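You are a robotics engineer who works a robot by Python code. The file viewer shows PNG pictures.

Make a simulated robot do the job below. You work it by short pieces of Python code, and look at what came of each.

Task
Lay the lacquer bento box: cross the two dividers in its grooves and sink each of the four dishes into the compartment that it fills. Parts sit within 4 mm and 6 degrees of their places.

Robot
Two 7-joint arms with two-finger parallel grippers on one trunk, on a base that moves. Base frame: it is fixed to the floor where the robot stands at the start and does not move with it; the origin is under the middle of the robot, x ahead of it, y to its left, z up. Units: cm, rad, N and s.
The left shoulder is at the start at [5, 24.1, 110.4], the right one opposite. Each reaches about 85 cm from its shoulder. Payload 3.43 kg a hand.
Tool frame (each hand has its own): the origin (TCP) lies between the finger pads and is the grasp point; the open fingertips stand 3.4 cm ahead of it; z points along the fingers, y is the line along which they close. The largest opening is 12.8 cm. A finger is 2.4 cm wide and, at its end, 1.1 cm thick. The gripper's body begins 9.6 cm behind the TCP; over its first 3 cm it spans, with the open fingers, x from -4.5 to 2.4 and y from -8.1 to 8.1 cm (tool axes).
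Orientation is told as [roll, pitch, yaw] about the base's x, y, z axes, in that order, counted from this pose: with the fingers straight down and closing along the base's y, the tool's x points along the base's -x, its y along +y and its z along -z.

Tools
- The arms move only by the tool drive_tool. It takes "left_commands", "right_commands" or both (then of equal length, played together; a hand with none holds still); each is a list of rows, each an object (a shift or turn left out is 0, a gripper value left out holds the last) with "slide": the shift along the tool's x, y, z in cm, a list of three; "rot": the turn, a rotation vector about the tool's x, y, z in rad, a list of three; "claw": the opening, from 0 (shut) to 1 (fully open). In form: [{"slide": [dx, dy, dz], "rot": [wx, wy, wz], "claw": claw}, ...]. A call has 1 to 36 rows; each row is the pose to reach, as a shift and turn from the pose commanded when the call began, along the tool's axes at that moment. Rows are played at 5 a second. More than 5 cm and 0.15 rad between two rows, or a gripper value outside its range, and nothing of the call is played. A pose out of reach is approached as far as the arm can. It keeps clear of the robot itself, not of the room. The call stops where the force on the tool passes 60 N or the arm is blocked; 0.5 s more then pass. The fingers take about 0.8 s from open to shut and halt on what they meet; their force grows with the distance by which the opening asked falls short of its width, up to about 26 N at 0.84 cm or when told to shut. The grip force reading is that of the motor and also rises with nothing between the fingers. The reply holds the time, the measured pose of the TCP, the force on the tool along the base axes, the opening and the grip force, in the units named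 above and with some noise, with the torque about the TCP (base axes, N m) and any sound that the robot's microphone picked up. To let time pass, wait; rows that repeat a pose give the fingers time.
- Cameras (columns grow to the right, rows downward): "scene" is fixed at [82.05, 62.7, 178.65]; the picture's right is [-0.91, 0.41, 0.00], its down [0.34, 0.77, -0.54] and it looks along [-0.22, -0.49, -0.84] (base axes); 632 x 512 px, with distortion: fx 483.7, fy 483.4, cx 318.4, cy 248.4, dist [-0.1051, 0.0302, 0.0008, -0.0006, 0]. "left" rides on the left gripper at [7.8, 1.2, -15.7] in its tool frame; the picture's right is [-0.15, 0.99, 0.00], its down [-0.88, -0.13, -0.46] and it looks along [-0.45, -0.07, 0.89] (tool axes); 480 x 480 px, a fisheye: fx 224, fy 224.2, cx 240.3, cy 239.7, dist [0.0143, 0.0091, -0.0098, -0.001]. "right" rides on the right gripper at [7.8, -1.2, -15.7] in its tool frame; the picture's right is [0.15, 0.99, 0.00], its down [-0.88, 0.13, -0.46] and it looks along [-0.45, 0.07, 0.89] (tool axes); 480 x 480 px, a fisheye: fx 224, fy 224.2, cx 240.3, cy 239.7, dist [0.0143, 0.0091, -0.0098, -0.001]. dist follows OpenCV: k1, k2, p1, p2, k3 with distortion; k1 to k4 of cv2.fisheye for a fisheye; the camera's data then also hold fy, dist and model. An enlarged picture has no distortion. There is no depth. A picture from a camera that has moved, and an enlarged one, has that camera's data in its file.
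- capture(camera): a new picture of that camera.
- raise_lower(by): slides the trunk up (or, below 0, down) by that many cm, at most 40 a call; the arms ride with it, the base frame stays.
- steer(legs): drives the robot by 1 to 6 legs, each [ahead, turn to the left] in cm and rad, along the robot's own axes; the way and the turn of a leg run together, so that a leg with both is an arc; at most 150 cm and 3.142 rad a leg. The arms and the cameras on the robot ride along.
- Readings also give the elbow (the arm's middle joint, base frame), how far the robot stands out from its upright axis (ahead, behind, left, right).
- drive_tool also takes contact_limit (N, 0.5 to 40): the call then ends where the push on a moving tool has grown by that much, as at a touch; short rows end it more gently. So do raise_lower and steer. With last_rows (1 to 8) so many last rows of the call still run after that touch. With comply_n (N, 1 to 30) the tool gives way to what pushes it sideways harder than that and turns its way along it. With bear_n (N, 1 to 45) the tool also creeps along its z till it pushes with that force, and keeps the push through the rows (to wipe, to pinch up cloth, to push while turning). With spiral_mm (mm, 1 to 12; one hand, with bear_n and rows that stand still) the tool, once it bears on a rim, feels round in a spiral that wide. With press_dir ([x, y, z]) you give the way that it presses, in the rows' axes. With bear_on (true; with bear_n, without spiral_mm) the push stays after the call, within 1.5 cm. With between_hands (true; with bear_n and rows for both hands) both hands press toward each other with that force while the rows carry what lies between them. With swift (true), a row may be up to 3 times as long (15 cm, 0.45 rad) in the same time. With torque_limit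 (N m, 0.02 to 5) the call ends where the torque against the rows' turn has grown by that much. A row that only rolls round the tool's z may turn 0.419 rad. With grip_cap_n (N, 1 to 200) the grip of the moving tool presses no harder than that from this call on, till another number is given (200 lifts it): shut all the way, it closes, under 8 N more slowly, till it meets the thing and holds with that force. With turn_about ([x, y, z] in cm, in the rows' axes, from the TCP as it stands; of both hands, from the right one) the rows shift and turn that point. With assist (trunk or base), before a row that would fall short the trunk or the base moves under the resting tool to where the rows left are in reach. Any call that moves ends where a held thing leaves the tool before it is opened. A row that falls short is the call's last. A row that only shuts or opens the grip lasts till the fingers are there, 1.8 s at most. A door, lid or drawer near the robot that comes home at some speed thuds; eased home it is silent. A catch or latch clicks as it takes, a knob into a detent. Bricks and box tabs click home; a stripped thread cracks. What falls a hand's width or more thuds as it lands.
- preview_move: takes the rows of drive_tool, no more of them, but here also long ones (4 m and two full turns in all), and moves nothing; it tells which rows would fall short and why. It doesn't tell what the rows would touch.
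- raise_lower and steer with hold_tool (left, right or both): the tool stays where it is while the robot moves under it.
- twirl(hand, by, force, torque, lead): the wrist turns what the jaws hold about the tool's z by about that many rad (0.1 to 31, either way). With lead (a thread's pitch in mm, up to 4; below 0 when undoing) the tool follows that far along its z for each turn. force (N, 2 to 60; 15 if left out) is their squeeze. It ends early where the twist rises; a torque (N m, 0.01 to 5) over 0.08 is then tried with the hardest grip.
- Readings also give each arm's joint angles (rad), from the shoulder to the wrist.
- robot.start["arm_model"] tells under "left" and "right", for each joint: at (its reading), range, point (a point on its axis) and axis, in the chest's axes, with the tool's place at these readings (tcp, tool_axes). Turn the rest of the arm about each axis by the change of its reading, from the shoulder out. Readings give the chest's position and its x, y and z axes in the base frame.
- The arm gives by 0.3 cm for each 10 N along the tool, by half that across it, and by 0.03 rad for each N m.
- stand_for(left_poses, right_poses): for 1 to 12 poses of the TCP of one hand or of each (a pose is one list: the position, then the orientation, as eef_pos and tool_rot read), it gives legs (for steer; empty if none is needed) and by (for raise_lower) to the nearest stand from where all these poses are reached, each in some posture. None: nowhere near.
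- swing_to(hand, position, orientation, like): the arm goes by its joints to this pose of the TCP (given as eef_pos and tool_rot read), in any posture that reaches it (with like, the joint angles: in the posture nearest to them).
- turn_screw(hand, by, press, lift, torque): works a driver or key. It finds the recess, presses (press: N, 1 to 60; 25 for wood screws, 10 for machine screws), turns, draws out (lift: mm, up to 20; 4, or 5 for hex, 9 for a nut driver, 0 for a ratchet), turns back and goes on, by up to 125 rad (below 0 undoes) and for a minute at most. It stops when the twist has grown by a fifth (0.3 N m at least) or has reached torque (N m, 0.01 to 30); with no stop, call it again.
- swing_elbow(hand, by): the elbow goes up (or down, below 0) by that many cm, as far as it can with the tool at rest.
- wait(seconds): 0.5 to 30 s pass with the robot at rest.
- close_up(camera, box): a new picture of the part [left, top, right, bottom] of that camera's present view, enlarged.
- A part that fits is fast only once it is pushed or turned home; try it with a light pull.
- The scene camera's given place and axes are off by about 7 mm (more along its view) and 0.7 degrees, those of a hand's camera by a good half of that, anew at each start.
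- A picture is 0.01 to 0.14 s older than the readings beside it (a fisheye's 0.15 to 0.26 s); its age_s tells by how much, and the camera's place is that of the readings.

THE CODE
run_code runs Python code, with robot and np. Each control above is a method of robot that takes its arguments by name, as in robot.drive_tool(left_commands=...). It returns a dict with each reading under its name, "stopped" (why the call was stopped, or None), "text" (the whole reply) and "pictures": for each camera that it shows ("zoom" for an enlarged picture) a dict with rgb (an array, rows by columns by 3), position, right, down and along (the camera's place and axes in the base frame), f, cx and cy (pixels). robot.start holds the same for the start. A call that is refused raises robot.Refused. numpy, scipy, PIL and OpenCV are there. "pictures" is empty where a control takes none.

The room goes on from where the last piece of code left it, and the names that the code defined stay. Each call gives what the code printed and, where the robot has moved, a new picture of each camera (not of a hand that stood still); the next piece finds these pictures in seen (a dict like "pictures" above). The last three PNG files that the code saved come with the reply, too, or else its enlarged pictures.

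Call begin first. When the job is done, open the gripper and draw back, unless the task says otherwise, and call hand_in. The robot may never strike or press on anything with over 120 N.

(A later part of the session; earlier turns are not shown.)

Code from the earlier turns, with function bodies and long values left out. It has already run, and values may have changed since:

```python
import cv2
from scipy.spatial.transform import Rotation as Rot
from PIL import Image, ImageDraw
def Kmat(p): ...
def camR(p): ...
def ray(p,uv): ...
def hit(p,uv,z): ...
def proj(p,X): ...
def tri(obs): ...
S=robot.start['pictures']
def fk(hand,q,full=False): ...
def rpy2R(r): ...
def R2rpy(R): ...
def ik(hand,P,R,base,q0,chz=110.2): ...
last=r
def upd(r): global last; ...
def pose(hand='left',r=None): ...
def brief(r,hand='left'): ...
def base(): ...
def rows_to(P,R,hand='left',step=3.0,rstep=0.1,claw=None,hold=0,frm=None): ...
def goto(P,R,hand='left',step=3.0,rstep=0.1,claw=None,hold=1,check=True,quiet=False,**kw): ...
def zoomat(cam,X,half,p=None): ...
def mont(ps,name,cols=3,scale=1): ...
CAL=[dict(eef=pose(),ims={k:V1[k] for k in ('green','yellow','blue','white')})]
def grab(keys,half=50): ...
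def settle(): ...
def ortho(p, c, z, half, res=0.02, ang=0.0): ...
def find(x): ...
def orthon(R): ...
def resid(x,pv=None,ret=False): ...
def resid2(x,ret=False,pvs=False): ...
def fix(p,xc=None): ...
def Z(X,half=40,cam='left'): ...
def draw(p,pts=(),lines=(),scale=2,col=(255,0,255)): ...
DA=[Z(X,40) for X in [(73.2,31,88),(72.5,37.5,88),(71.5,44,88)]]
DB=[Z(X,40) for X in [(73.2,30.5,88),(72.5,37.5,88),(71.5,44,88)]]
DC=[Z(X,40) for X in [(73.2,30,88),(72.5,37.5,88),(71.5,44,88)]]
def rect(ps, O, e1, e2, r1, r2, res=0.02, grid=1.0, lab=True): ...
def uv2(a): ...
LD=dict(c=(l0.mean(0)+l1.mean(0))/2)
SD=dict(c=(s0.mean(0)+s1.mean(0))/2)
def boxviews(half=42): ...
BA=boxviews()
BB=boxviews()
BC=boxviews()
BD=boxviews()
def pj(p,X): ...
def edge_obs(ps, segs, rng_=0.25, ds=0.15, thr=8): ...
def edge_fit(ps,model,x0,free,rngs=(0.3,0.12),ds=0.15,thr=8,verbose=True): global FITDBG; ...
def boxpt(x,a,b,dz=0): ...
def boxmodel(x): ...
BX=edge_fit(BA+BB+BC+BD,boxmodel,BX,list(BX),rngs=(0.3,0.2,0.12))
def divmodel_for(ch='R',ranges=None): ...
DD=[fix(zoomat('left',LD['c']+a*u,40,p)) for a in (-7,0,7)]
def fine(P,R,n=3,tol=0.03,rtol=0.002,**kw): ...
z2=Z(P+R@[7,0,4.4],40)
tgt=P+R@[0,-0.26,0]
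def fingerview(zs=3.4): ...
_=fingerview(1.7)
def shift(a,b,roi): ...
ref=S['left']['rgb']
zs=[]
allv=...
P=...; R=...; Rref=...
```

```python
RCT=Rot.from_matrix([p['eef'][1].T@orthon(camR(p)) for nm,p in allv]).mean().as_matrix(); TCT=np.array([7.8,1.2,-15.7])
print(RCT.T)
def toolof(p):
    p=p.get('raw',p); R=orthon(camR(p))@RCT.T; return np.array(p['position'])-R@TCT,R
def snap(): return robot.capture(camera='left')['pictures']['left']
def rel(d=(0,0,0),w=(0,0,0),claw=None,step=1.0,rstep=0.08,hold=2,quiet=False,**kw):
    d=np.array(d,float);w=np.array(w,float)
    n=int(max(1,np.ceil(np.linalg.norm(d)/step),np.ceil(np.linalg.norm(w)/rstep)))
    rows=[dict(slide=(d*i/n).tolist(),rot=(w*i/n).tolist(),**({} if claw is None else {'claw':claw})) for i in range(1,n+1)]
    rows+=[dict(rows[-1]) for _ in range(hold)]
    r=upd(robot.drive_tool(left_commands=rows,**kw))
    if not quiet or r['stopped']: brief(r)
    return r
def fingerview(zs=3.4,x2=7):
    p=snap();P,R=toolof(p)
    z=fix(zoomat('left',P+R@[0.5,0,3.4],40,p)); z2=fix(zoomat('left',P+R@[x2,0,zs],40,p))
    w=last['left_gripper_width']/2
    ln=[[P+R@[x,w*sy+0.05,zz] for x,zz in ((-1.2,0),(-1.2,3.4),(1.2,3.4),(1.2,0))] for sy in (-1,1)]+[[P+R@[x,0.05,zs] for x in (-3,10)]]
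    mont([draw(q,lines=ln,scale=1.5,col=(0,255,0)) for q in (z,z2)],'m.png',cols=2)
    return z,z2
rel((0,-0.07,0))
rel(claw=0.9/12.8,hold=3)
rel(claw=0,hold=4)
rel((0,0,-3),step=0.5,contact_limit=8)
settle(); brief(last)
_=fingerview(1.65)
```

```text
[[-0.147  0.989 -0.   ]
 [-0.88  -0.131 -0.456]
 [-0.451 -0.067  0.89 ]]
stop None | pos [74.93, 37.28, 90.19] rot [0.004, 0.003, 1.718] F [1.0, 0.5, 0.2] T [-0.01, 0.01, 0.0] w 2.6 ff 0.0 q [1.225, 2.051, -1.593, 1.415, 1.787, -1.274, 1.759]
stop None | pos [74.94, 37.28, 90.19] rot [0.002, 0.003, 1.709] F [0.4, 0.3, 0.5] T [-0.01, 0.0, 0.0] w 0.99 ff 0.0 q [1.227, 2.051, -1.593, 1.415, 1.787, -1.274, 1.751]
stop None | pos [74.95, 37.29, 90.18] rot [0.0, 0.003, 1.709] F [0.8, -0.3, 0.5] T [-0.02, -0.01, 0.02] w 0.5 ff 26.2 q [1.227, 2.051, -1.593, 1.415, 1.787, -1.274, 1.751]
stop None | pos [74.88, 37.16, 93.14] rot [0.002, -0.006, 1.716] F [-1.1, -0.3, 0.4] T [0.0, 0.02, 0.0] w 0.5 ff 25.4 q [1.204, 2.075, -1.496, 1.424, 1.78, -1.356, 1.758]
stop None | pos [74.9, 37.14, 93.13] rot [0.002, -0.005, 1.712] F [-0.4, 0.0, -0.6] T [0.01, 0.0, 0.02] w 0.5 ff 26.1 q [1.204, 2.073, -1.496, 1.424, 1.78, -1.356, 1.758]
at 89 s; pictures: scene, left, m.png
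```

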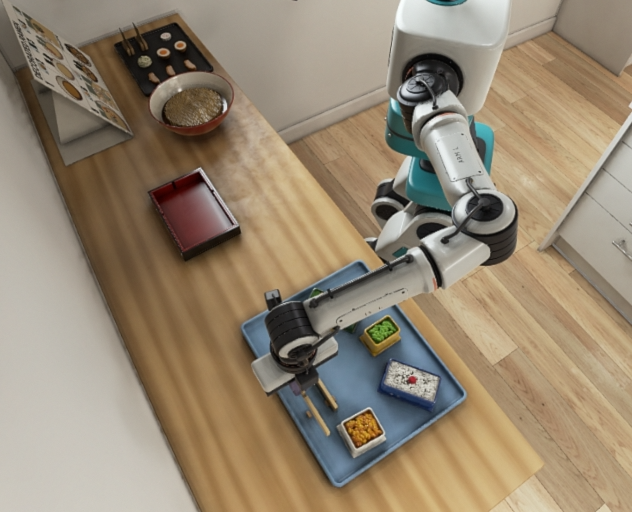

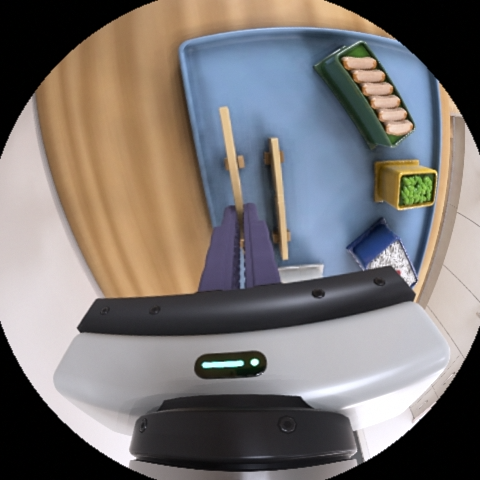

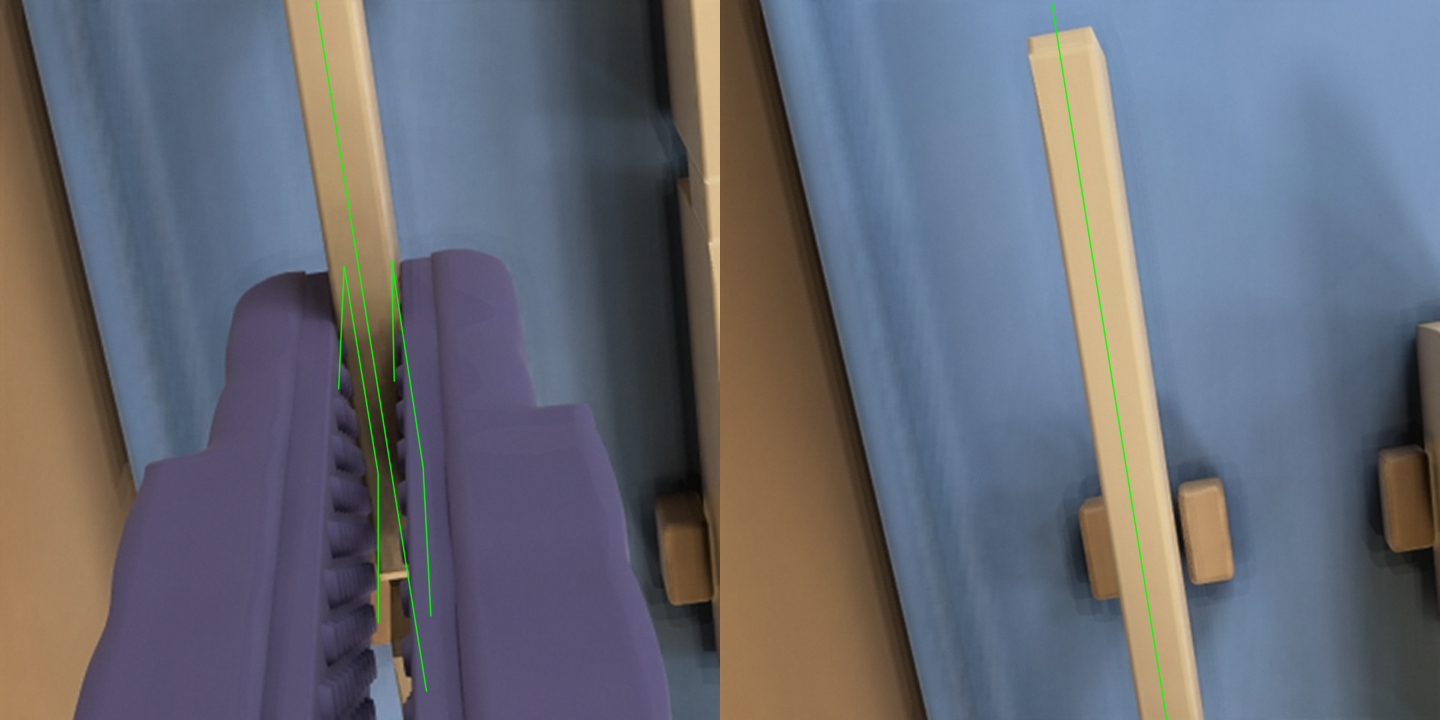

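```python
rel((0,0,-7),step=2,quiet=True)
goto((78,12,100),0.15,quiet=True,rstep=0.08)
tgt=boxpt(BX,0,BX['gn'],4.3+2.5)
goto(tgt+[0,0,3],BX['a']-np.pi/2,rstep=0.08); 
goto(tgt,BX['a']-np.pi/2,step=1,quiet=True); settle(); brief(last)
def boxviews(half=42,pts=None):
    p=snap(); pts=pts or [(a,b) for b in (-4,4) for a in (-8,0,8)]
    return [fix(zoomat('left',boxpt(BX,a,b),half,p)) for a,b in pts]
BV=boxviews()
X1=edge_fit(BV,boxmodel,BX,['x','y','z','a'])
mont(BV,'m.png')
```

```text
PV: every row is in reach
stop None | pos [82.13, -11.34, 97.86] rot [0.008, -0.002, -1.42] F [-1.0, -0.1, -1.0] T [-0.02, 0.01, 0.0] w 0.5 ff 26.0 q [1.312, 0.963, -1.077, 1.401, 1.365, -1.813, -0.333]
stop None | pos [82.3, -11.36, 94.87] rot [0.002, 0.002, -1.418] F [0.6, 0.5, -0.1] T [-0.03, 0.01, 0.02] w 0.5 ff 25.8 q [1.255, 0.965, -1.086, 1.393, 1.349, -1.758, -0.344]
{'x': 81.391, 'y': -11.489, 'z': 88.188, 'a': 0.152} n 414 med 0.005
at 101 s; pictures: scene, left, m.png
```

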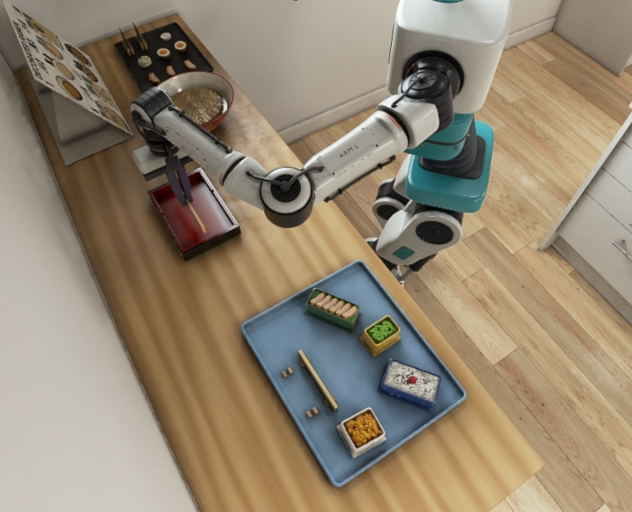

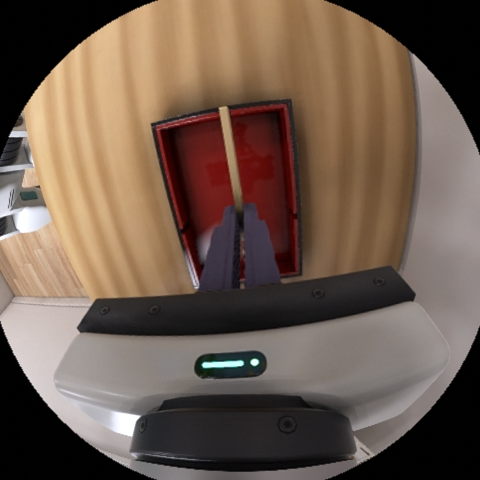

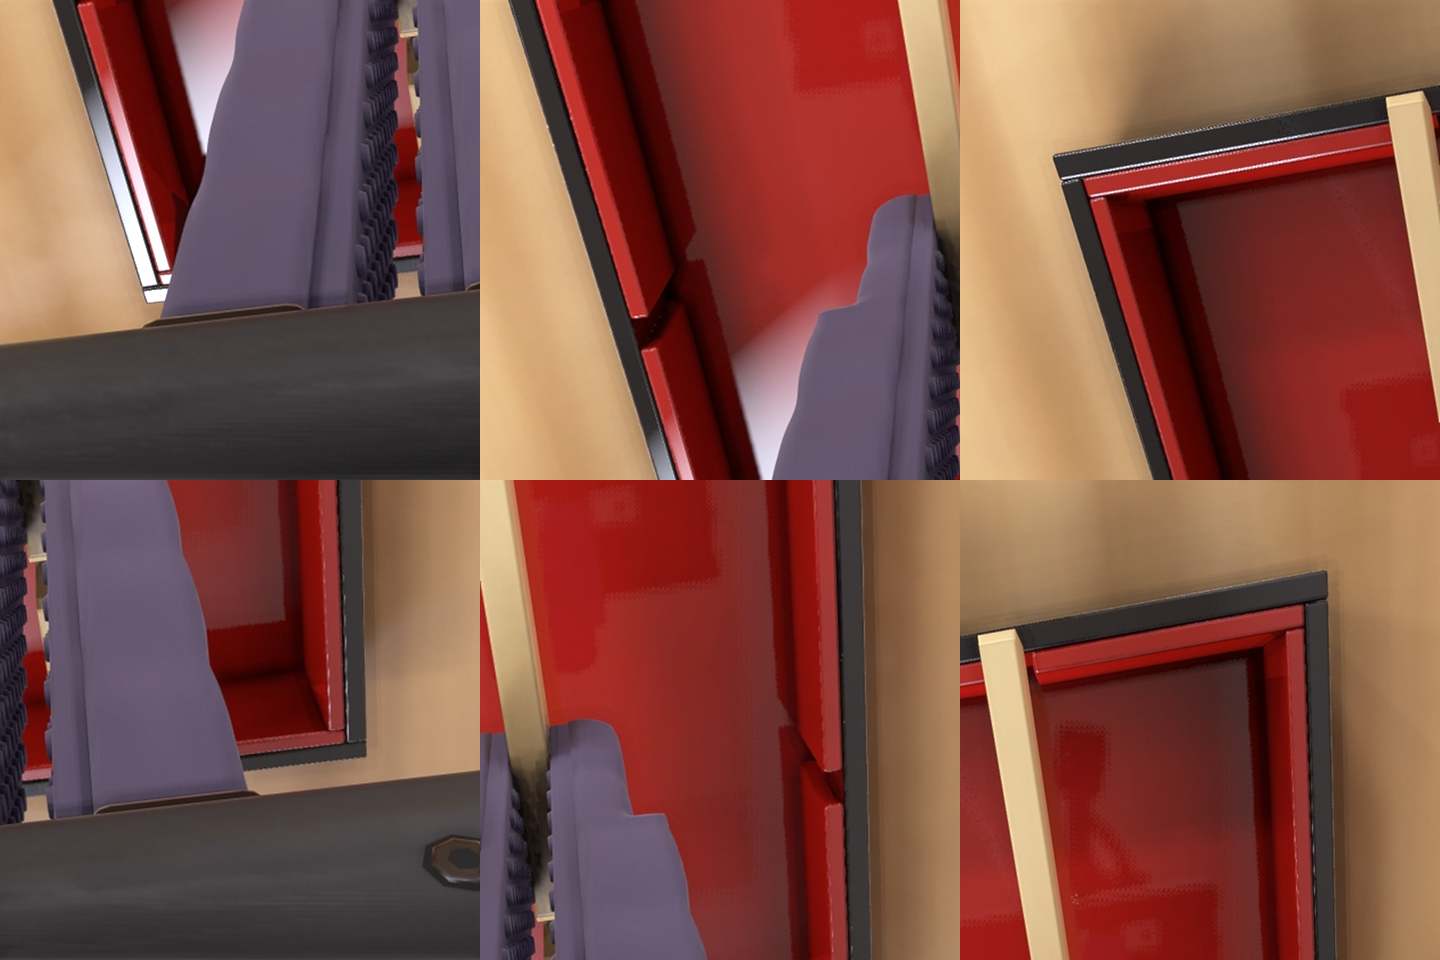

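```python
def intool(p):
    P,R=toolof(p); q=dict(p); q['position']=R.T@(p['position']-P)
    for k in ('right','down','along'): q[k]=R.T@p[k]
    return q
p=snap();P,R=toolof(p)
HV=[intool(fix(zoomat('left',P+R@[x,0,1.7],40,p))) for x in (0,4,8)]
ims=[rect(HV,(0,0,zz),(1,0,0),(0,-1,0),(-3.5,10.5),(-0.8,0.8),0.01,grid=0.5) for zz in (1.65,)]
ims.append(rect(HV,(0,0.37,0),(1,0,0),(0,0,1),(-3.5,10.5),(0,5.5),0.01,grid=0.5))
Image.fromarray(np.vstack(ims)).save('m.png')
def heldmodel(x):
    P=lambda a,b:np.array([a,x['y']+x['a']*a+b,x['z']])
    return [(P(2.5,s*x['t']/2),P(x['e']-.4,s*x['t']/2),(0,s,0),'G',-1) for s in (-1,1)]+[(P(x['e'],-.15),P(x['e'],.15),(1,0,0),'G',-1)]*3
HD=edge_fit(HV,heldmodel,dict(y=0.05,a=0.005,z=1.65,t=0.6,e=9.75),['y','a','t','e'],rngs=(0.12,0.06))
print(HV[0]['position'])
```

```text
{'y': 0.101, 'a': 0.0015, 't': 0.7, 'e': 9.769} n 142 med 0.0
[  7.597   1.096 -16.107]
at 101 s; pictures: m.png
```

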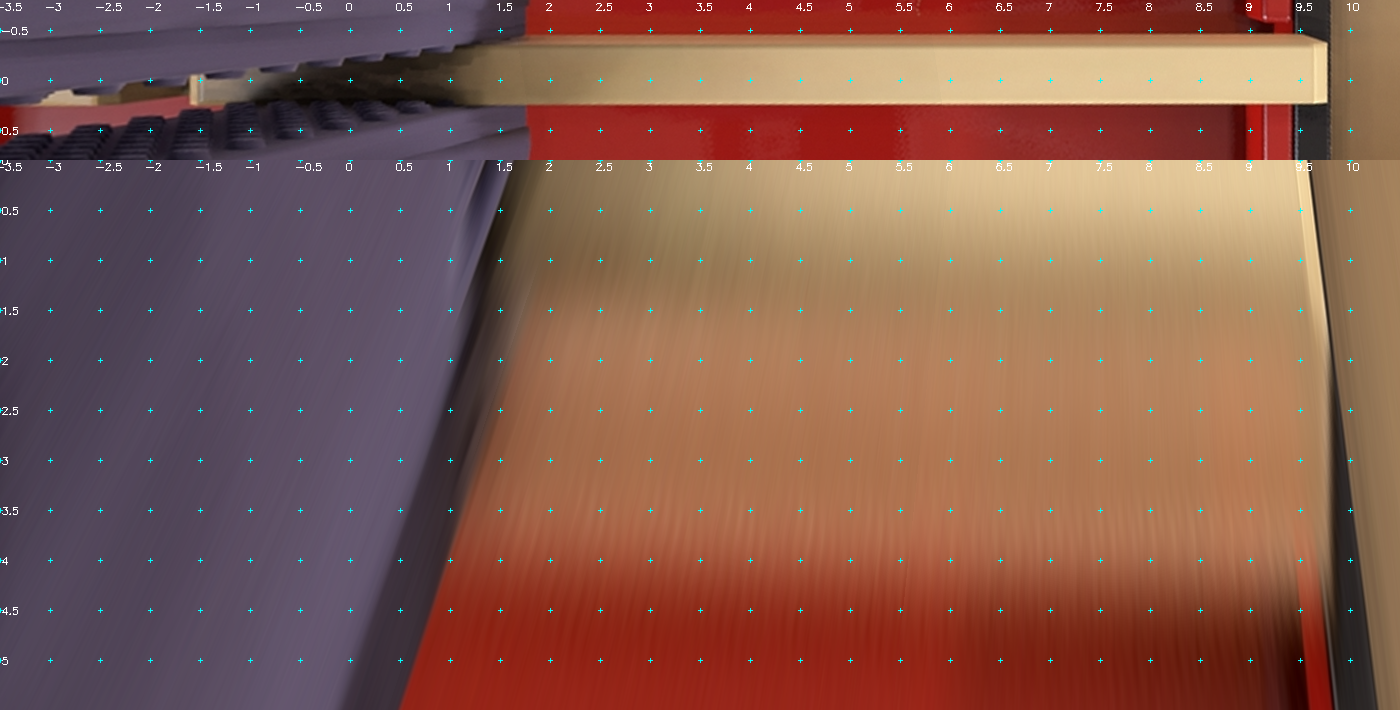

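```python
def boxlook(pts=None,half=42):
    global BV,XL
    BV=boxviews(half,pts)
    XL=edge_fit(BV,boxmodel,BX,['x','y','z','a'],rngs=(0.35,0.2,0.1))
    return XL,toolof(BV[0])
def inbox(X,x):
    u,n=uv2(x['a']); d=np.array(X)-[x['x'],x['y'],x['z']]; return np.stack([d@u,d@n,d[...,2]],-1)
def longerr():
    x,(P,R)=boxlook([(-5,-5),(5,-5),(9,-3),(-5,5),(5,5),(9,3)])
    e=inbox(np.array([P+R@[a,0.06+0.0015*a,4.25] for a in (9.77,0,-9.77)]),x)-[0,x['gn'],0]
    print('bottom edge near/mid/far (u,n-gn,dz):\n',e,'tilt',inbox(np.array([x['x'],x['y'],x['z']])+R[:,2],x))
    u,n=uv2(x['a'])
    d=R.T@(-e[1,0]*u-e[1,1]*n); w=R.T@np.array([0,0,(e[0,1]-e[2,1])/19.54])
    return e,d,w
e,d,w=longerr(); print(d,w)
rel(d+[0,0,e[1,2]-0.5],w,step=0.7,contact_limit=5); settle()
e,d,w=longerr(); print(d,w)
zs=[Z(boxpt(BX,9.5,BX['gn']),25),Z(boxpt(BX,-9.5,BX['gn']),20,'scene')]
mont(zs,'m.png',cols=2)
```

```text
{'x': 81.389, 'y': -11.489, 'z': 88.183, 'a': 0.1521} n 438 med 0.003
bottom edge near/mid/far (u,n-gn,dz):
 [[ 9.776 -0.006  2.43 ]
 [ 0.006 -0.005  2.401]
 [-9.764 -0.004  2.371]] tilt [ 0.003  0.002 -1.   ]
[-0.006  0.005 -0.   ] [-0. -0.  0.]
stop None | pos [82.26, -11.32, 92.94] rot [0.002, 0.002, -1.418] F [-0.5, 0.5, 0.0] T [0.03, -0.01, 0.0] w 0.5 ff 26.0 q [1.218, 0.963, -1.093, 1.389, 1.337, -1.716, -0.346]
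{'x': 81.42, 'y': -11.522, 'z': 88.259, 'a': 0.1514} n 392 med 0.003
bottom edge near/mid/far (u,n-gn,dz):
 [[ 9.751 -0.017  0.445]
 [-0.019 -0.012  0.419]
 [-9.789 -0.006  0.393]] tilt [ 0.003  0.001 -1.   ]
[0.019 0.012 0.   ] [-0.    -0.     0.001]
at 103 s; pictures: scene, left, m.png
```

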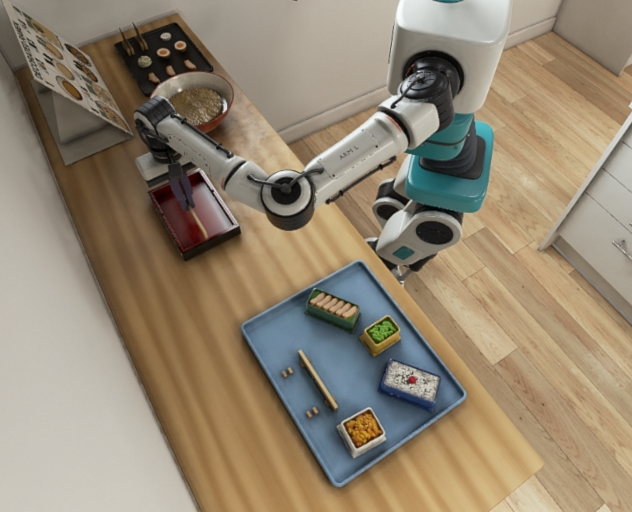

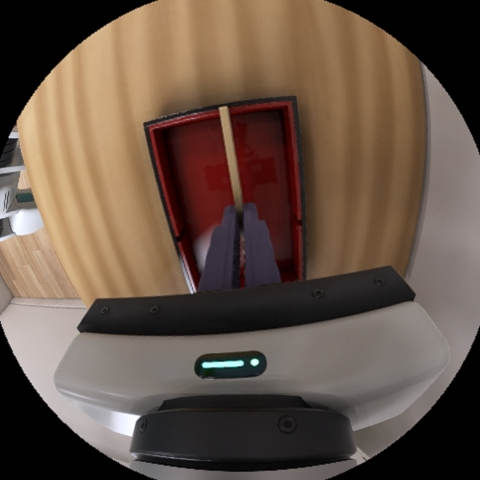

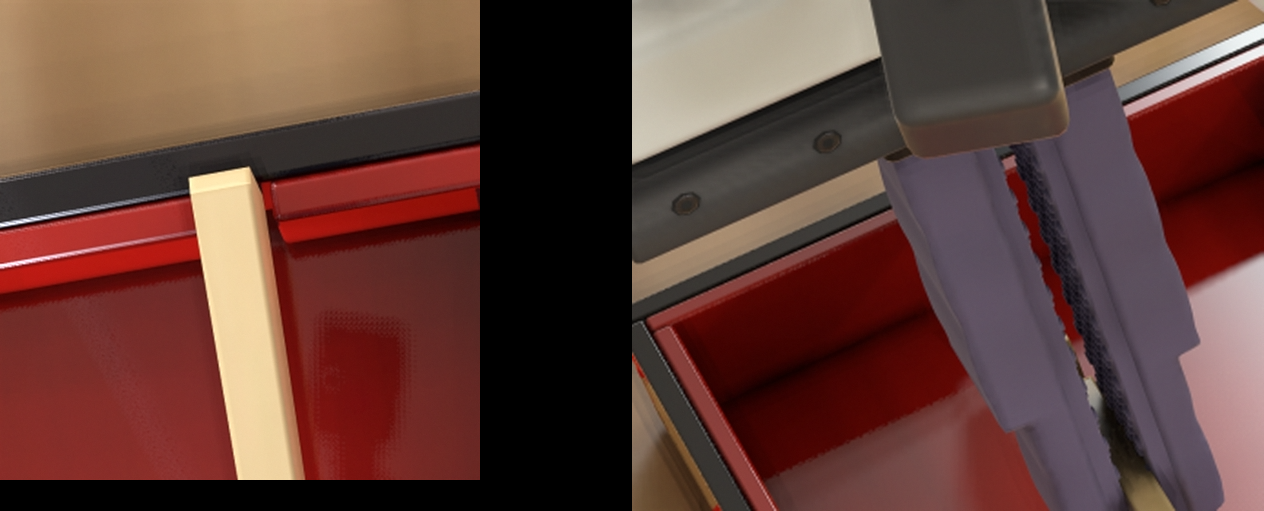

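```python
rel(d+[0,0,1.3],step=0.2,contact_limit=4); settle(); brief(last)
e,d,w=longerr(); print(d,w)
```

```text
stop None | pos [82.3, -11.47, 91.62] rot [0.002, 0.002, -1.418] F [0.8, 0.3, 0.8] T [0.01, 0.01, -0.02] w 0.5 ff 26.2 q [1.194, 0.962, -1.096, 1.388, 1.328, -1.689, -0.347]
stop None | pos [82.3, -11.47, 91.62] rot [0.002, 0.002, -1.418] F [0.1, 0.1, -0.8] T [0.02, -0.04, 0.0] w 0.5 ff 25.5 q [1.194, 0.962, -1.096, 1.388, 1.328, -1.689, -0.347]
{'x': 81.554, 'y': -11.512, 'z': 88.168, 'a': 0.1517} n 368 med 0.003
bottom edge near/mid/far (u,n-gn,dz):
 [[ 9.764 -0.041 -0.802]
 [-0.006 -0.036 -0.839]
 [-9.776 -0.032 -0.876]] tilt [ 0.004  0.001 -1.   ]
[0.006 0.037 0.   ] [-0. -0.  0.]
at 105 s; pictures: scene, left, 290_zoom.png, 291_zoom.png, 292_zoom.png
```

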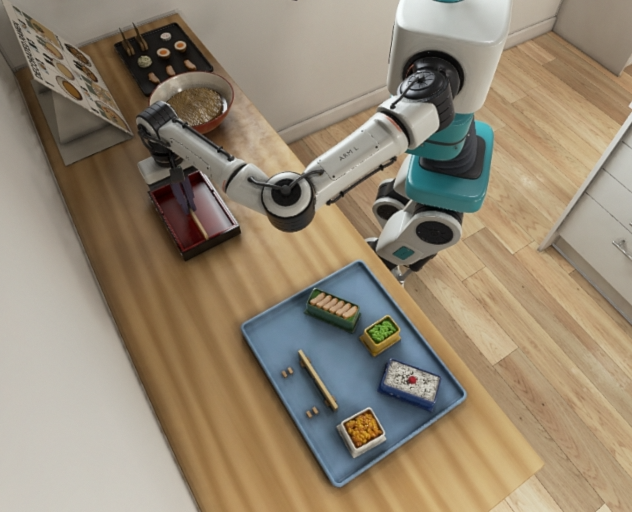

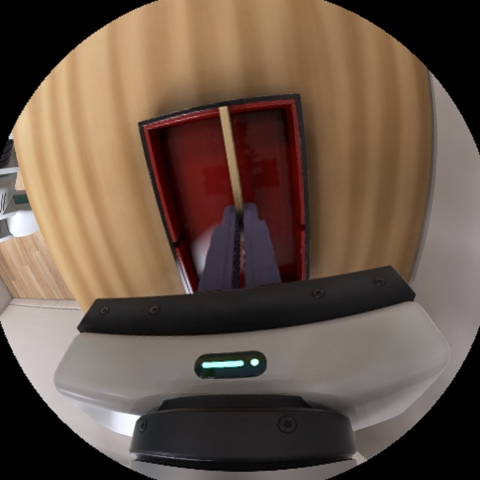

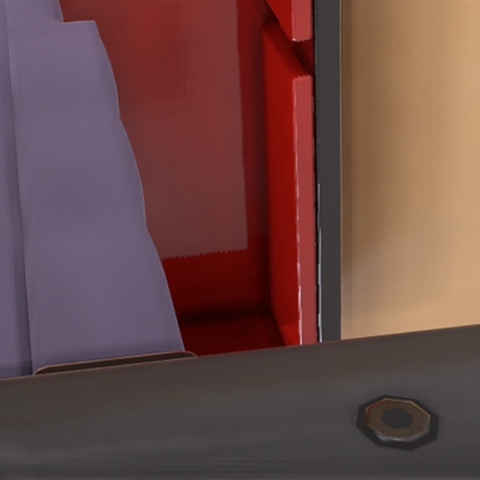

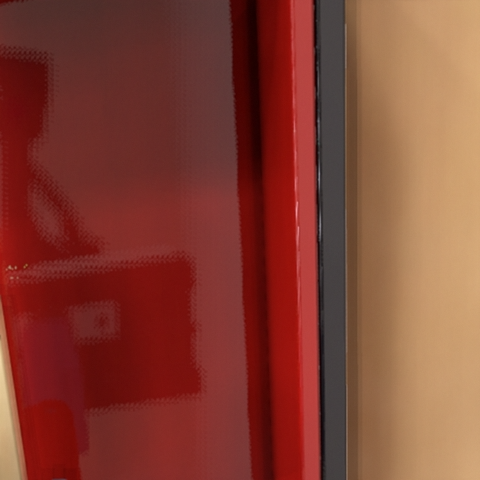

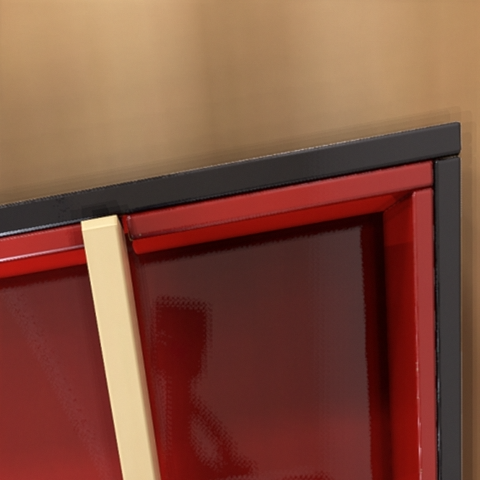

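```python
rel([0,0.04,1.4],step=0.25,contact_limit=4,hold=0)
r=rel([0,0,0.9],step=0.1,contact_limit=4,hold=0); print(r['text'][:300]); settle(); brief(last)
e,d,w=longerr(); print(d,w)
mont([Z(boxpt(BX,9.5,BX['gn']),25),Z(boxpt(BX,0,0),45,'scene')],'m.png',cols=2)
```

```text
stop None | pos [82.4, -11.26, 90.23] rot [0.002, 0.002, -1.418] F [-0.6, -0.2, -0.2] T [0.0, 0.05, 0.02] w 0.5 ff 26.5 q [1.168, 0.958, -1.101, 1.379, 1.318, -1.658, -0.353]
stop stopped in row 5 (left hand): the force on the tool changed by as much as was asked; the commanded pose now lies on the row's line, as far along as the tool got | pos [82.28, -11.34, 90.08] rot [-0.002, 0.001, -1.419] F [0.8, 1.0, 1.3] T [-0.04, -0.01, 0.01] w 0.5 ff 26.2 q [1.164, 0.958, -1.1, 1.377, 1.319, -1.655, -0.354]
clock: 108.3
left_eef_pos: [82.28, -11.34, 90.08]
left_tool_rot: [-0.002, 0.001, -1.419]
left_force: [0.8, 1.0, 1.3]
left_ft_torque: [-0.04, -0.01, 0.01]
left_gripper_width: 0.5
left_finger_force: 26.2
left_joint angles: [1.164, 0.958, -1.1, 1.377, 1.319, -1.655, -0.354]
left_elbow: [66.16, 13.95, 1
stop None | pos [82.28, -11.34, 90.08] rot [-0.002, 0.001, -1.419] F [-1.0, 0.4, -0.2] T [0.01, -0.01, 0.0] w 0.5 ff 25.9 q [1.164, 0.958, -1.1, 1.377, 1.319, -1.656, -0.354]
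{'x': 81.504, 'y': -11.492, 'z': 88.158, 'a': 0.1516} n 351 med 0.003
bottom edge near/mid/far (u,n-gn,dz):
 [[ 9.762 -0.038 -2.424]
 [-0.008 -0.037 -2.446]
 [-9.778 -0.036 -2.468]] tilt [ 0.002 -0.    -1.   ]
[0.008 0.037 0.   ] [-0.  0.  0.]
at 109 s; pictures: scene, left, m.png
```

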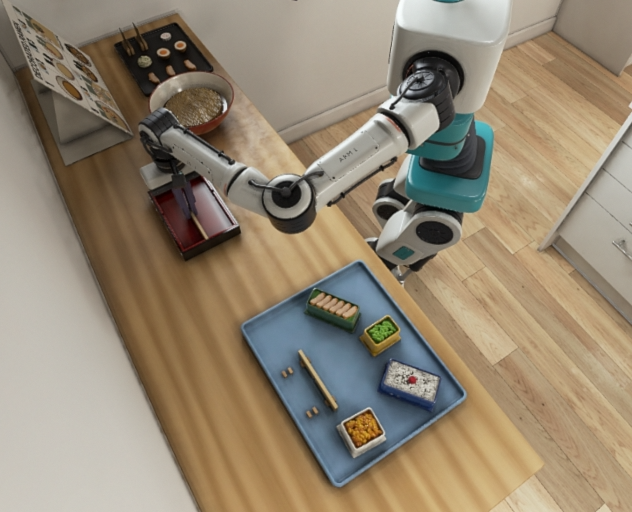

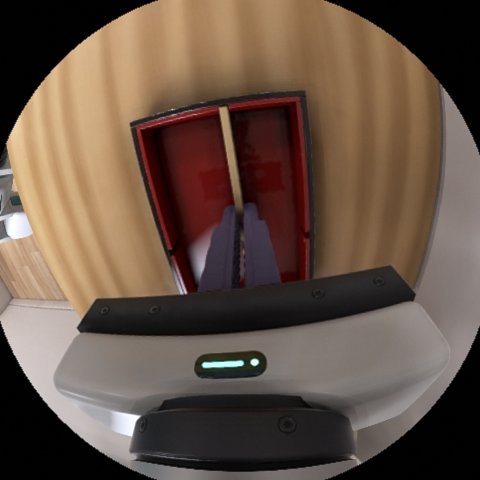

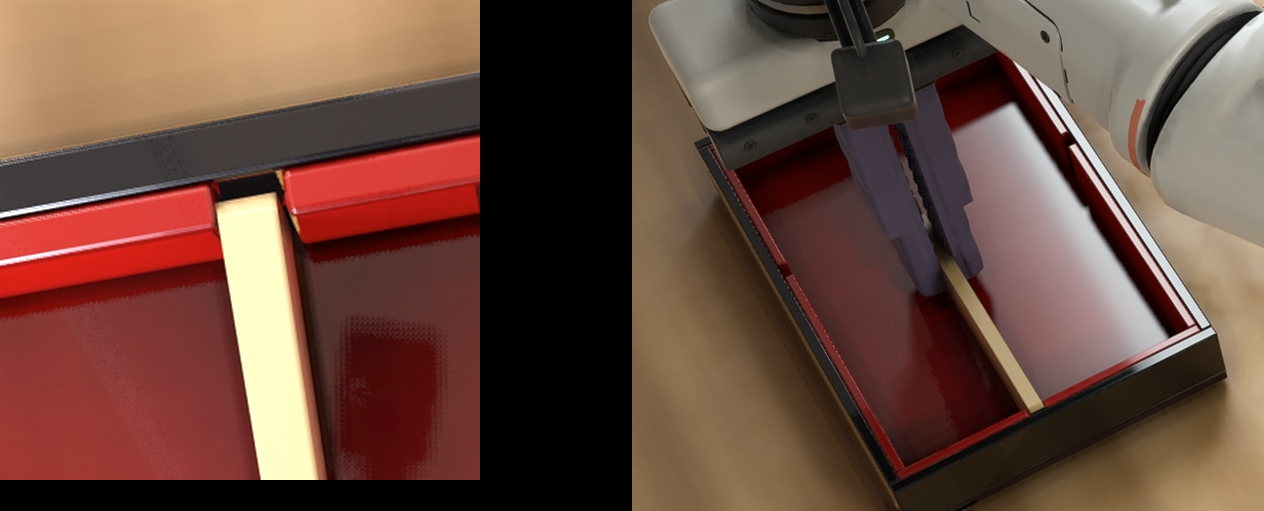

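```python
rel(claw=2.6/12.8,hold=3)
rel([0,0,-7],step=1.5,quiet=True)
rel([-3,0,0],claw=1,step=1.5,hold=4,quiet=True); settle()
x,_=boxlook()
u,n=uv2(x['a'])
Image.fromarray(rect(BV,boxpt(x,0,0),u,n,(-11,11),(-7.5,7.5),0.016)).save('m.png')
```

```text
stop None | pos [82.28, -11.35, 90.08] rot [-0.002, 0.001, -1.419] F [0.1, 0.0, -0.1] T [0.0, -0.03, -0.02] w 2.6 ff 0.1 q [1.164, 0.958, -1.1, 1.377, 1.319, -1.656, -0.354]
{'x': 81.457, 'y': -11.559, 'z': 88.178, 'a': 0.1523} n 516 med 0.005
at 114 s; pictures: scene, left, m.png
```

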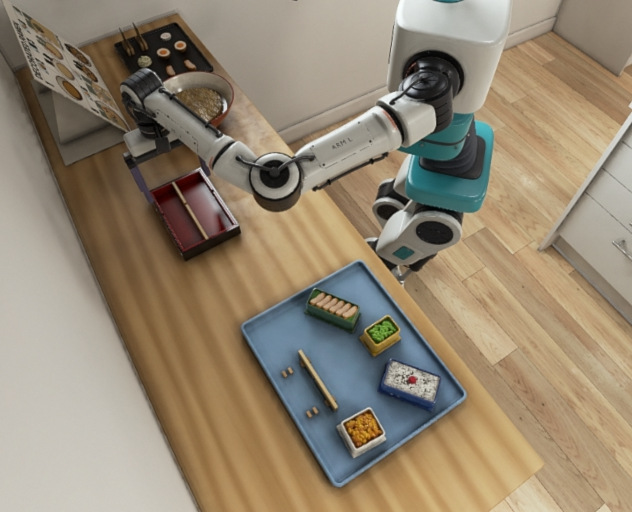

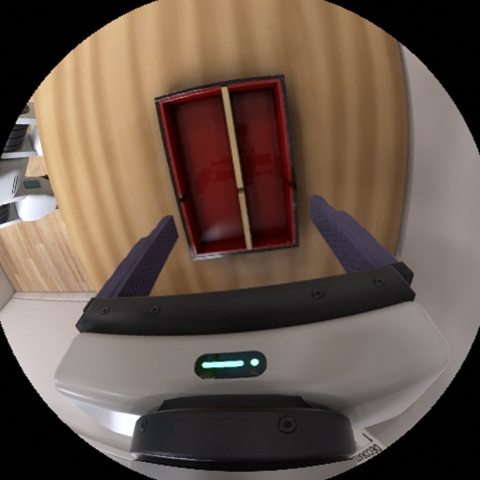

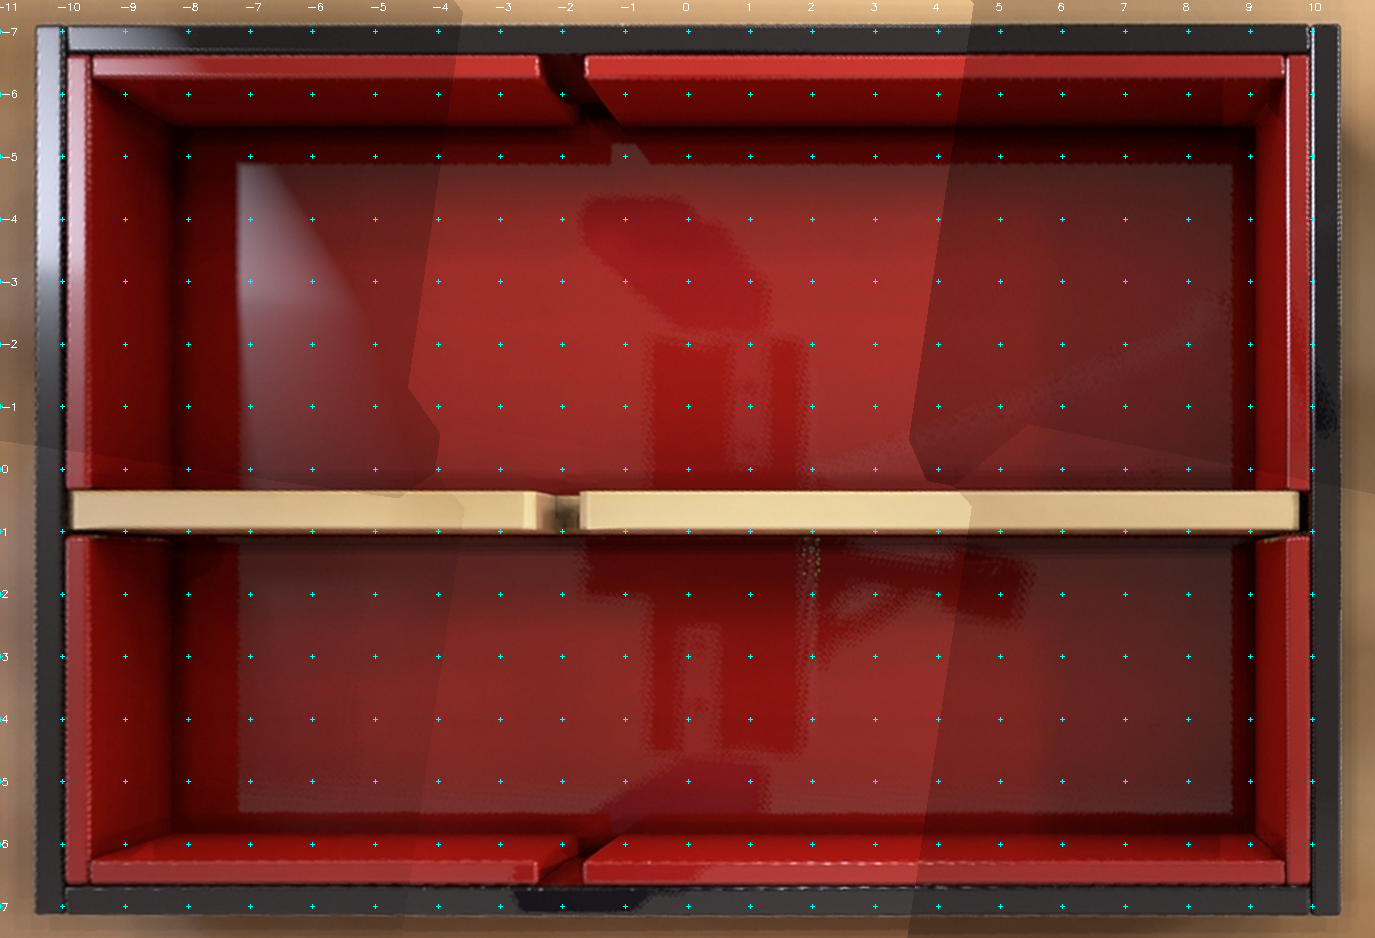

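```python
SD['a']=0.146
u,n=uv2(SD['a'])
goto((77,12,100),SD['a']-np.pi/2,quiet=True)
goto(SD['c']+1.5*u+[0,0,9],SD['a']-np.pi/2,claw=3.0/12.8)
goto(SD['c']+1.5*u+[0,0,4.6],SD['a']-np.pi/2,step=1.5,quiet=True); settle(); brief(last)
def toolviews(xs,z,half=40,y=0):
    p=snap();P,R=toolof(p)
    return [intool(fix(zoomat('left',P+R@[x,y,z],half,p))) for x in xs],(P,R)
HV,(P,R)=toolviews((-5,-1,3),4.6); zz=P[2]-88.4; print(zz)
Image.fromarray(rect(HV,(0,0,zz),(1,0,0),(0,-1,0),(-8.5,6),(-2,2),0.01,grid=0.5)).save('m.png')
```

```text
PV: every row is in reach
stop None | pos [70.67, 38.3, 97.16] rot [0.003, -0.004, -1.422] F [0.4, 0.0, -0.3] T [0.03, -0.02, -0.01] w 2.94 ff 0.1 q [1.155, 2.244, -1.417, 1.559, 1.836, -1.398, -1.401]
stop None | pos [70.55, 37.9, 93.03] rot [-0.006, 0.002, -1.423] F [-0.6, -0.1, -1.2] T [-0.01, 0.0, -0.01] w 2.94 ff 0.0 q [1.175, 2.21, -1.534, 1.569, 1.812, -1.299, -1.381]
4.627600843227754
at 121 s; pictures: scene, left, m.png
```

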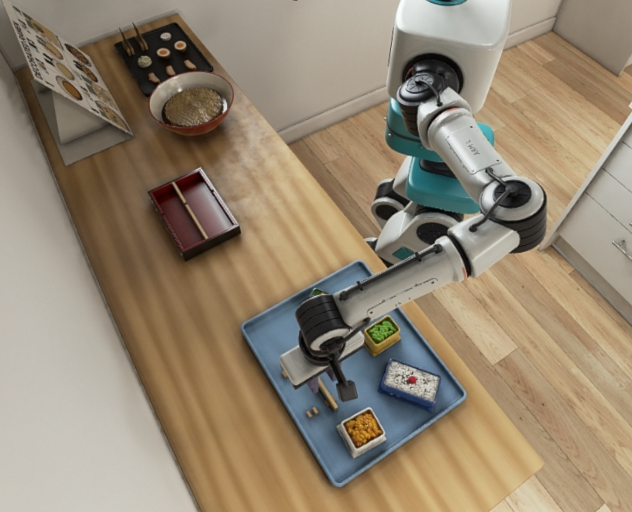

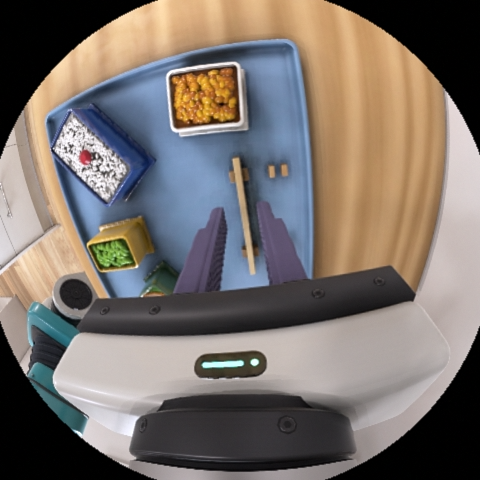

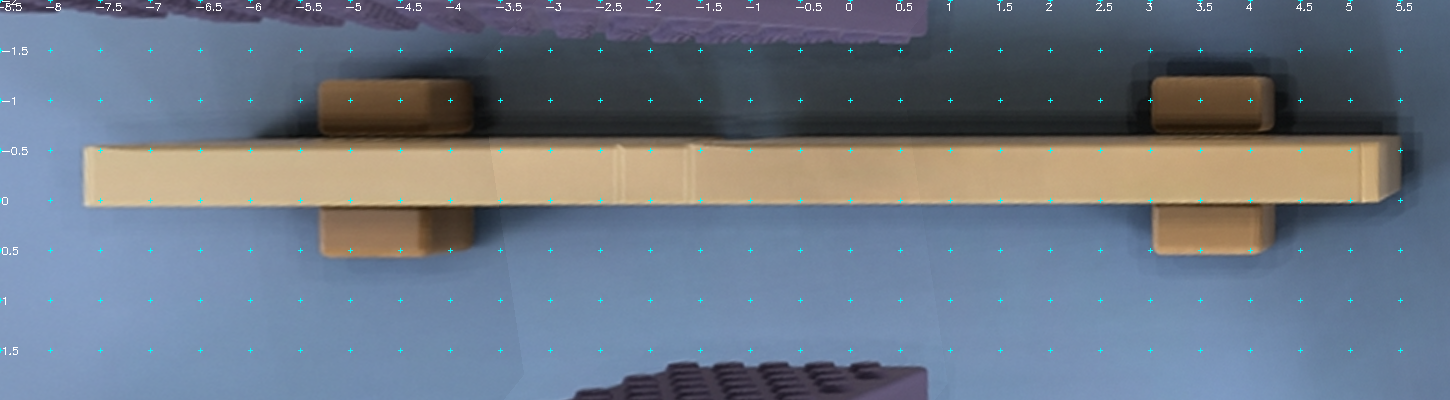

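```python
rel((0.3,0.2,0),(0,0,0.0015),quiet=True)
rel((0,0,2.98),step=0.6,contact_limit=5); settle()
HV,(P,R)=toolviews((-5,-1,3),1.65); print(P[2]-88.4)
Image.fromarray(rect(HV,(0,0,1.65),(1,0,0),(0,-1,0),(-8.5,6),(-2,2),0.01,grid=0.5)).save('m.png')
```

```text
stop None | pos [70.78, 38.16, 90.04] rot [-0.006, 0.002, -1.423] F [0.3, -0.8, 0.6] T [0.01, 0.01, 0.04] w 2.94 ff 0.0 q [1.194, 2.176, -1.625, 1.543, 1.806, -1.223, -1.393]
1.6117871115575895
at 124 s; pictures: scene, left, m.png
```

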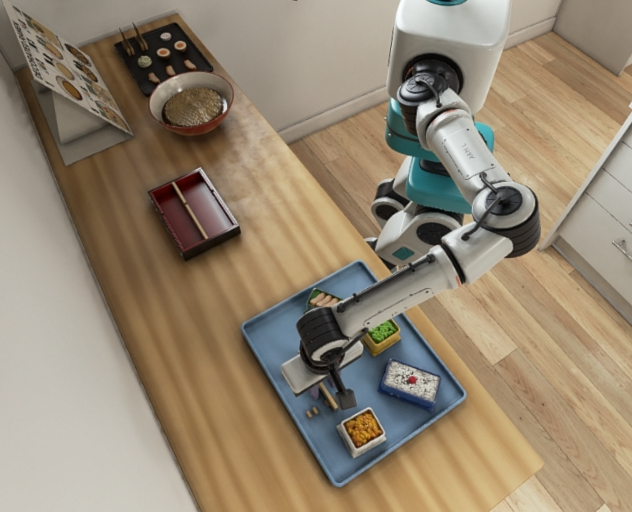

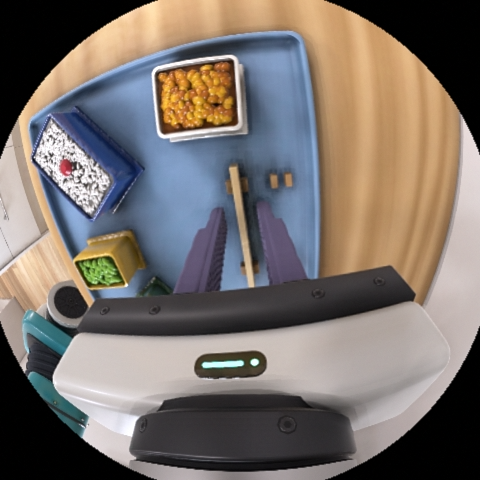

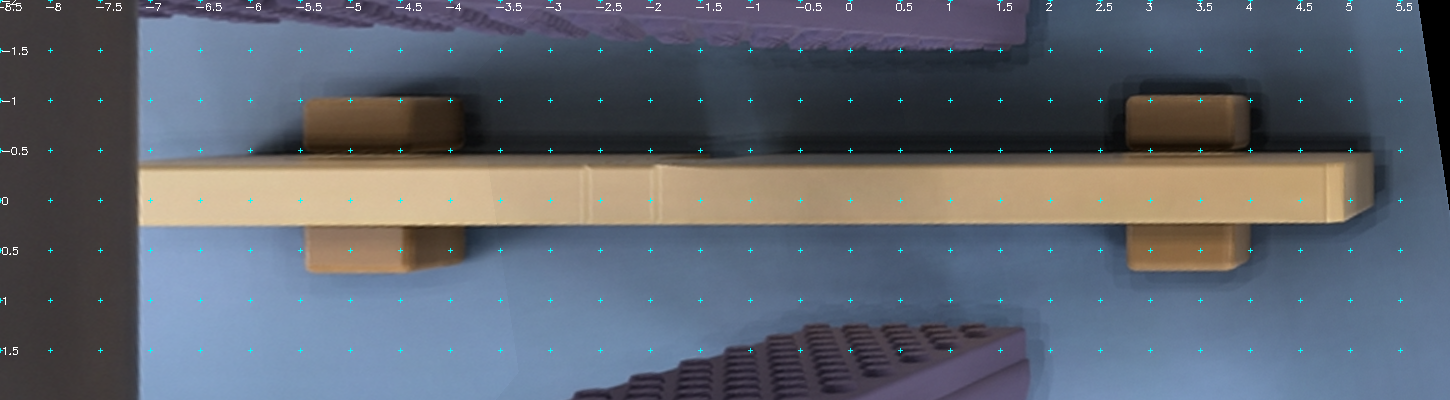

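```python
rel(claw=0.9/12.8,hold=3,quiet=True)
rel(claw=0,hold=4)
rel((0,0,-3),step=0.5,contact_limit=8)
rel((0,0,-7),step=2,quiet=True)
goto((77,12,100),-0.6,quiet=True)
BX.update(x=81.5,y=-11.51,z=88.17,a=0.1517)
tgt=boxpt(BX,-2.04,0.68-2.28,4.25+2.5)
goto(tgt+[0,0,3],BX['a']); goto(tgt,BX['a'],step=1,quiet=True); settle(); brief(last)
HV,(P,R)=toolviews((-1,3),1.65)
Image.fromarray(rect(HV,(0,0,1.65),(1,0,0),(0,-1,0),(-4,6),(-1,1),0.007,grid=0.5)).save('m.png')
def heldmodel2(x):
    P=lambda a,b,z:np.array([a,x['y']+x['a']*a+b,z])
    return [(P(2.2,-.3,1.65),P(x['e']-.3,-.3,1.65),(0,-1,0),'G',-1),(P(2.2,.3,4.2),P(x['e']-.3,.3,4.2),(0,1,0),'G',-1)]+[(P(x['e'],-.15,4.05),P(x['e'],.15,4.05),(1,0,0),'G',-1)]*3
HD=edge_fit(HV,heldmodel2,dict(y=0.06,a=0.002,e=4.95),['y','a','e'],rngs=(0.12,0.06),ds=0.05)
```

```text
stop None | pos [70.77, 38.14, 90.05] rot [-0.001, 0.01, -1.422] F [1.0, 0.1, 0.5] T [0.02, -0.01, -0.03] w 0.49 ff 26.0 q [1.19, 2.18, -1.623, 1.553, 1.798, -1.216, -1.382]
stop None | pos [70.81, 38.3, 93.17] rot [-0.002, 0.01, -1.422] F [0.0, -0.3, -0.2] T [0.01, 0.01, 0.03] w 0.49 ff 26.7 q [1.168, 2.208, -1.532, 1.56, 1.81, -1.293, -1.386]
PV: every row is in reach
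stop None | pos [80.0, -13.79, 97.58] rot [0.002, -0.006, 0.148] F [0.7, 0.4, -0.3] T [-0.04, -0.01, -0.01] w 0.49 ff 26.4 q [1.248, 0.897, -0.972, 1.452, 1.314, -1.88, 1.312]
stop None | pos [80.21, -13.57, 95.04] rot [-0.002, 0.004, 0.153] F [-0.3, -0.5, -1.1] T [-0.01, -0.01, -0.01] w 0.49 ff 26.1 q [1.197, 0.906, -0.976, 1.442, 1.306, -1.826, 1.297]
{'y': 0.064, 'a': 0.0016, 'e': 4.917} n 117 med 0.003
at 136 s; pictures: scene, left, m.png
```

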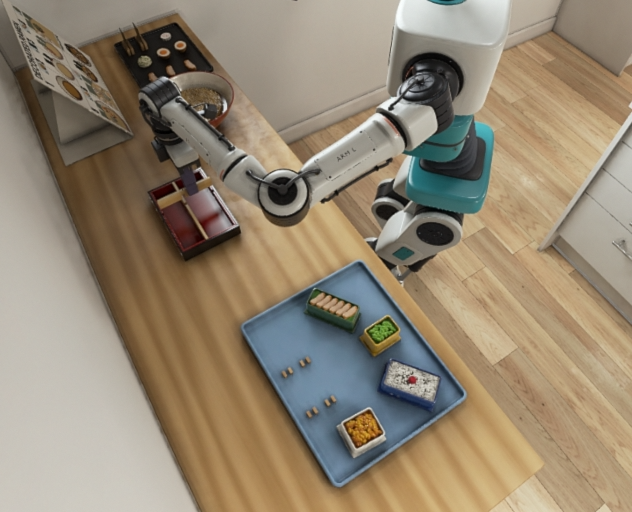

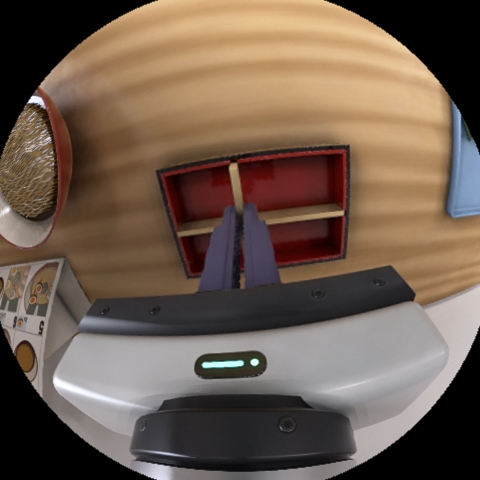

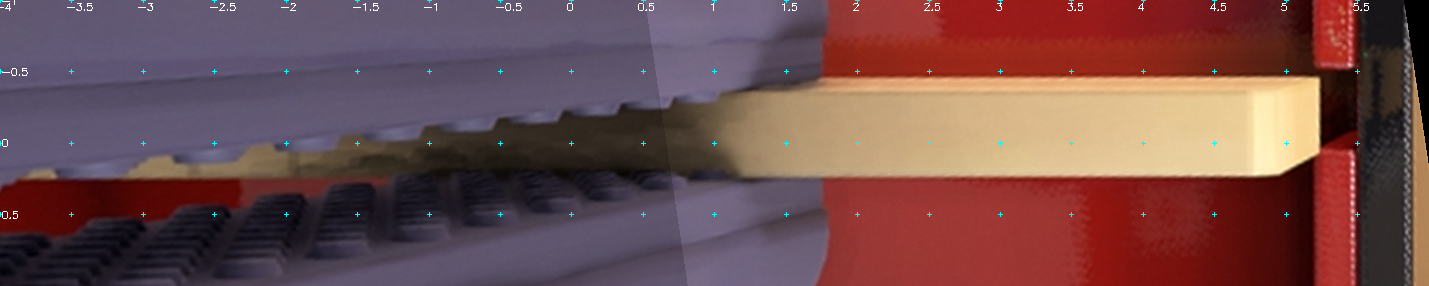

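```python
def shorterr():
    x,(P,R)=boxlook([(-8,-4),(-2,-5),(7,-4),(-7,4),(7,4)])
    e=inbox(np.array([P+R@[a,0.064+0.0016*a,4.2] for a in (4.93,-2.30,-8.02)]),x)-[-2.03,0,0]
    print('bottom edge near/notch/far (u-gu,n,dz):\n',e,'tilt',inbox(np.array([x['x'],x['y'],x['z']])+R[:,2],x))
    u,n=uv2(x['a'])
    d=R.T@(-e[1,0]*u-(e[1,1]-0.675)*n); w=R.T@np.array([0,0,(e[0,0]-e[2,0])/12.95])
    return e,d,w
e,d,w=shorterr(); print(d,w)
rel(d+[0,0,e[1,2]-0.5],w,step=0.7,contact_limit=5); settle()
e,d,w=shorterr(); print(d,w)
mont([Z(boxpt(BX,-2,-5.5),25),Z(boxpt(BX,-2,0,1),25,'scene')],'m.png',cols=2)
```

```text
{'x': 81.592, 'y': -11.492, 'z': 88.223, 'a': 0.1497} n 437 med 0.003
bottom edge near/notch/far (u-gu,n,dz):
 [[ 0.094 -6.66   2.615]
 [ 0.101  0.57   2.579]
 [ 0.106  6.29   2.551]] tilt [-0.002 -0.005 -1.   ]
[-0.105 -0.101 -0.   ] [-0.     0.     0.001]
stop None | pos [80.4, -13.68, 93.06] rot [-0.002, 0.004, 0.153] F [1.0, 0.2, -0.2] T [-0.01, 0.01, 0.02] w 0.49 ff 26.1 q [1.18, 0.908, -1.016, 1.429, 1.304, -1.768, 1.293]
{'x': 81.514, 'y': -11.482, 'z': 88.208, 'a': 0.1515} n 409 med 0.003
bottom edge near/notch/far (u-gu,n,dz):
 [[-0.093 -6.574  0.631]
 [-0.089  0.656  0.593]
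 [-0.085  6.376  0.563]] tilt [-0.004 -0.005 -1.   ]
[-0.019  0.089 -0.   ] [-0.     0.     0.001]
at 138 s; pictures: scene, left, m.png
```

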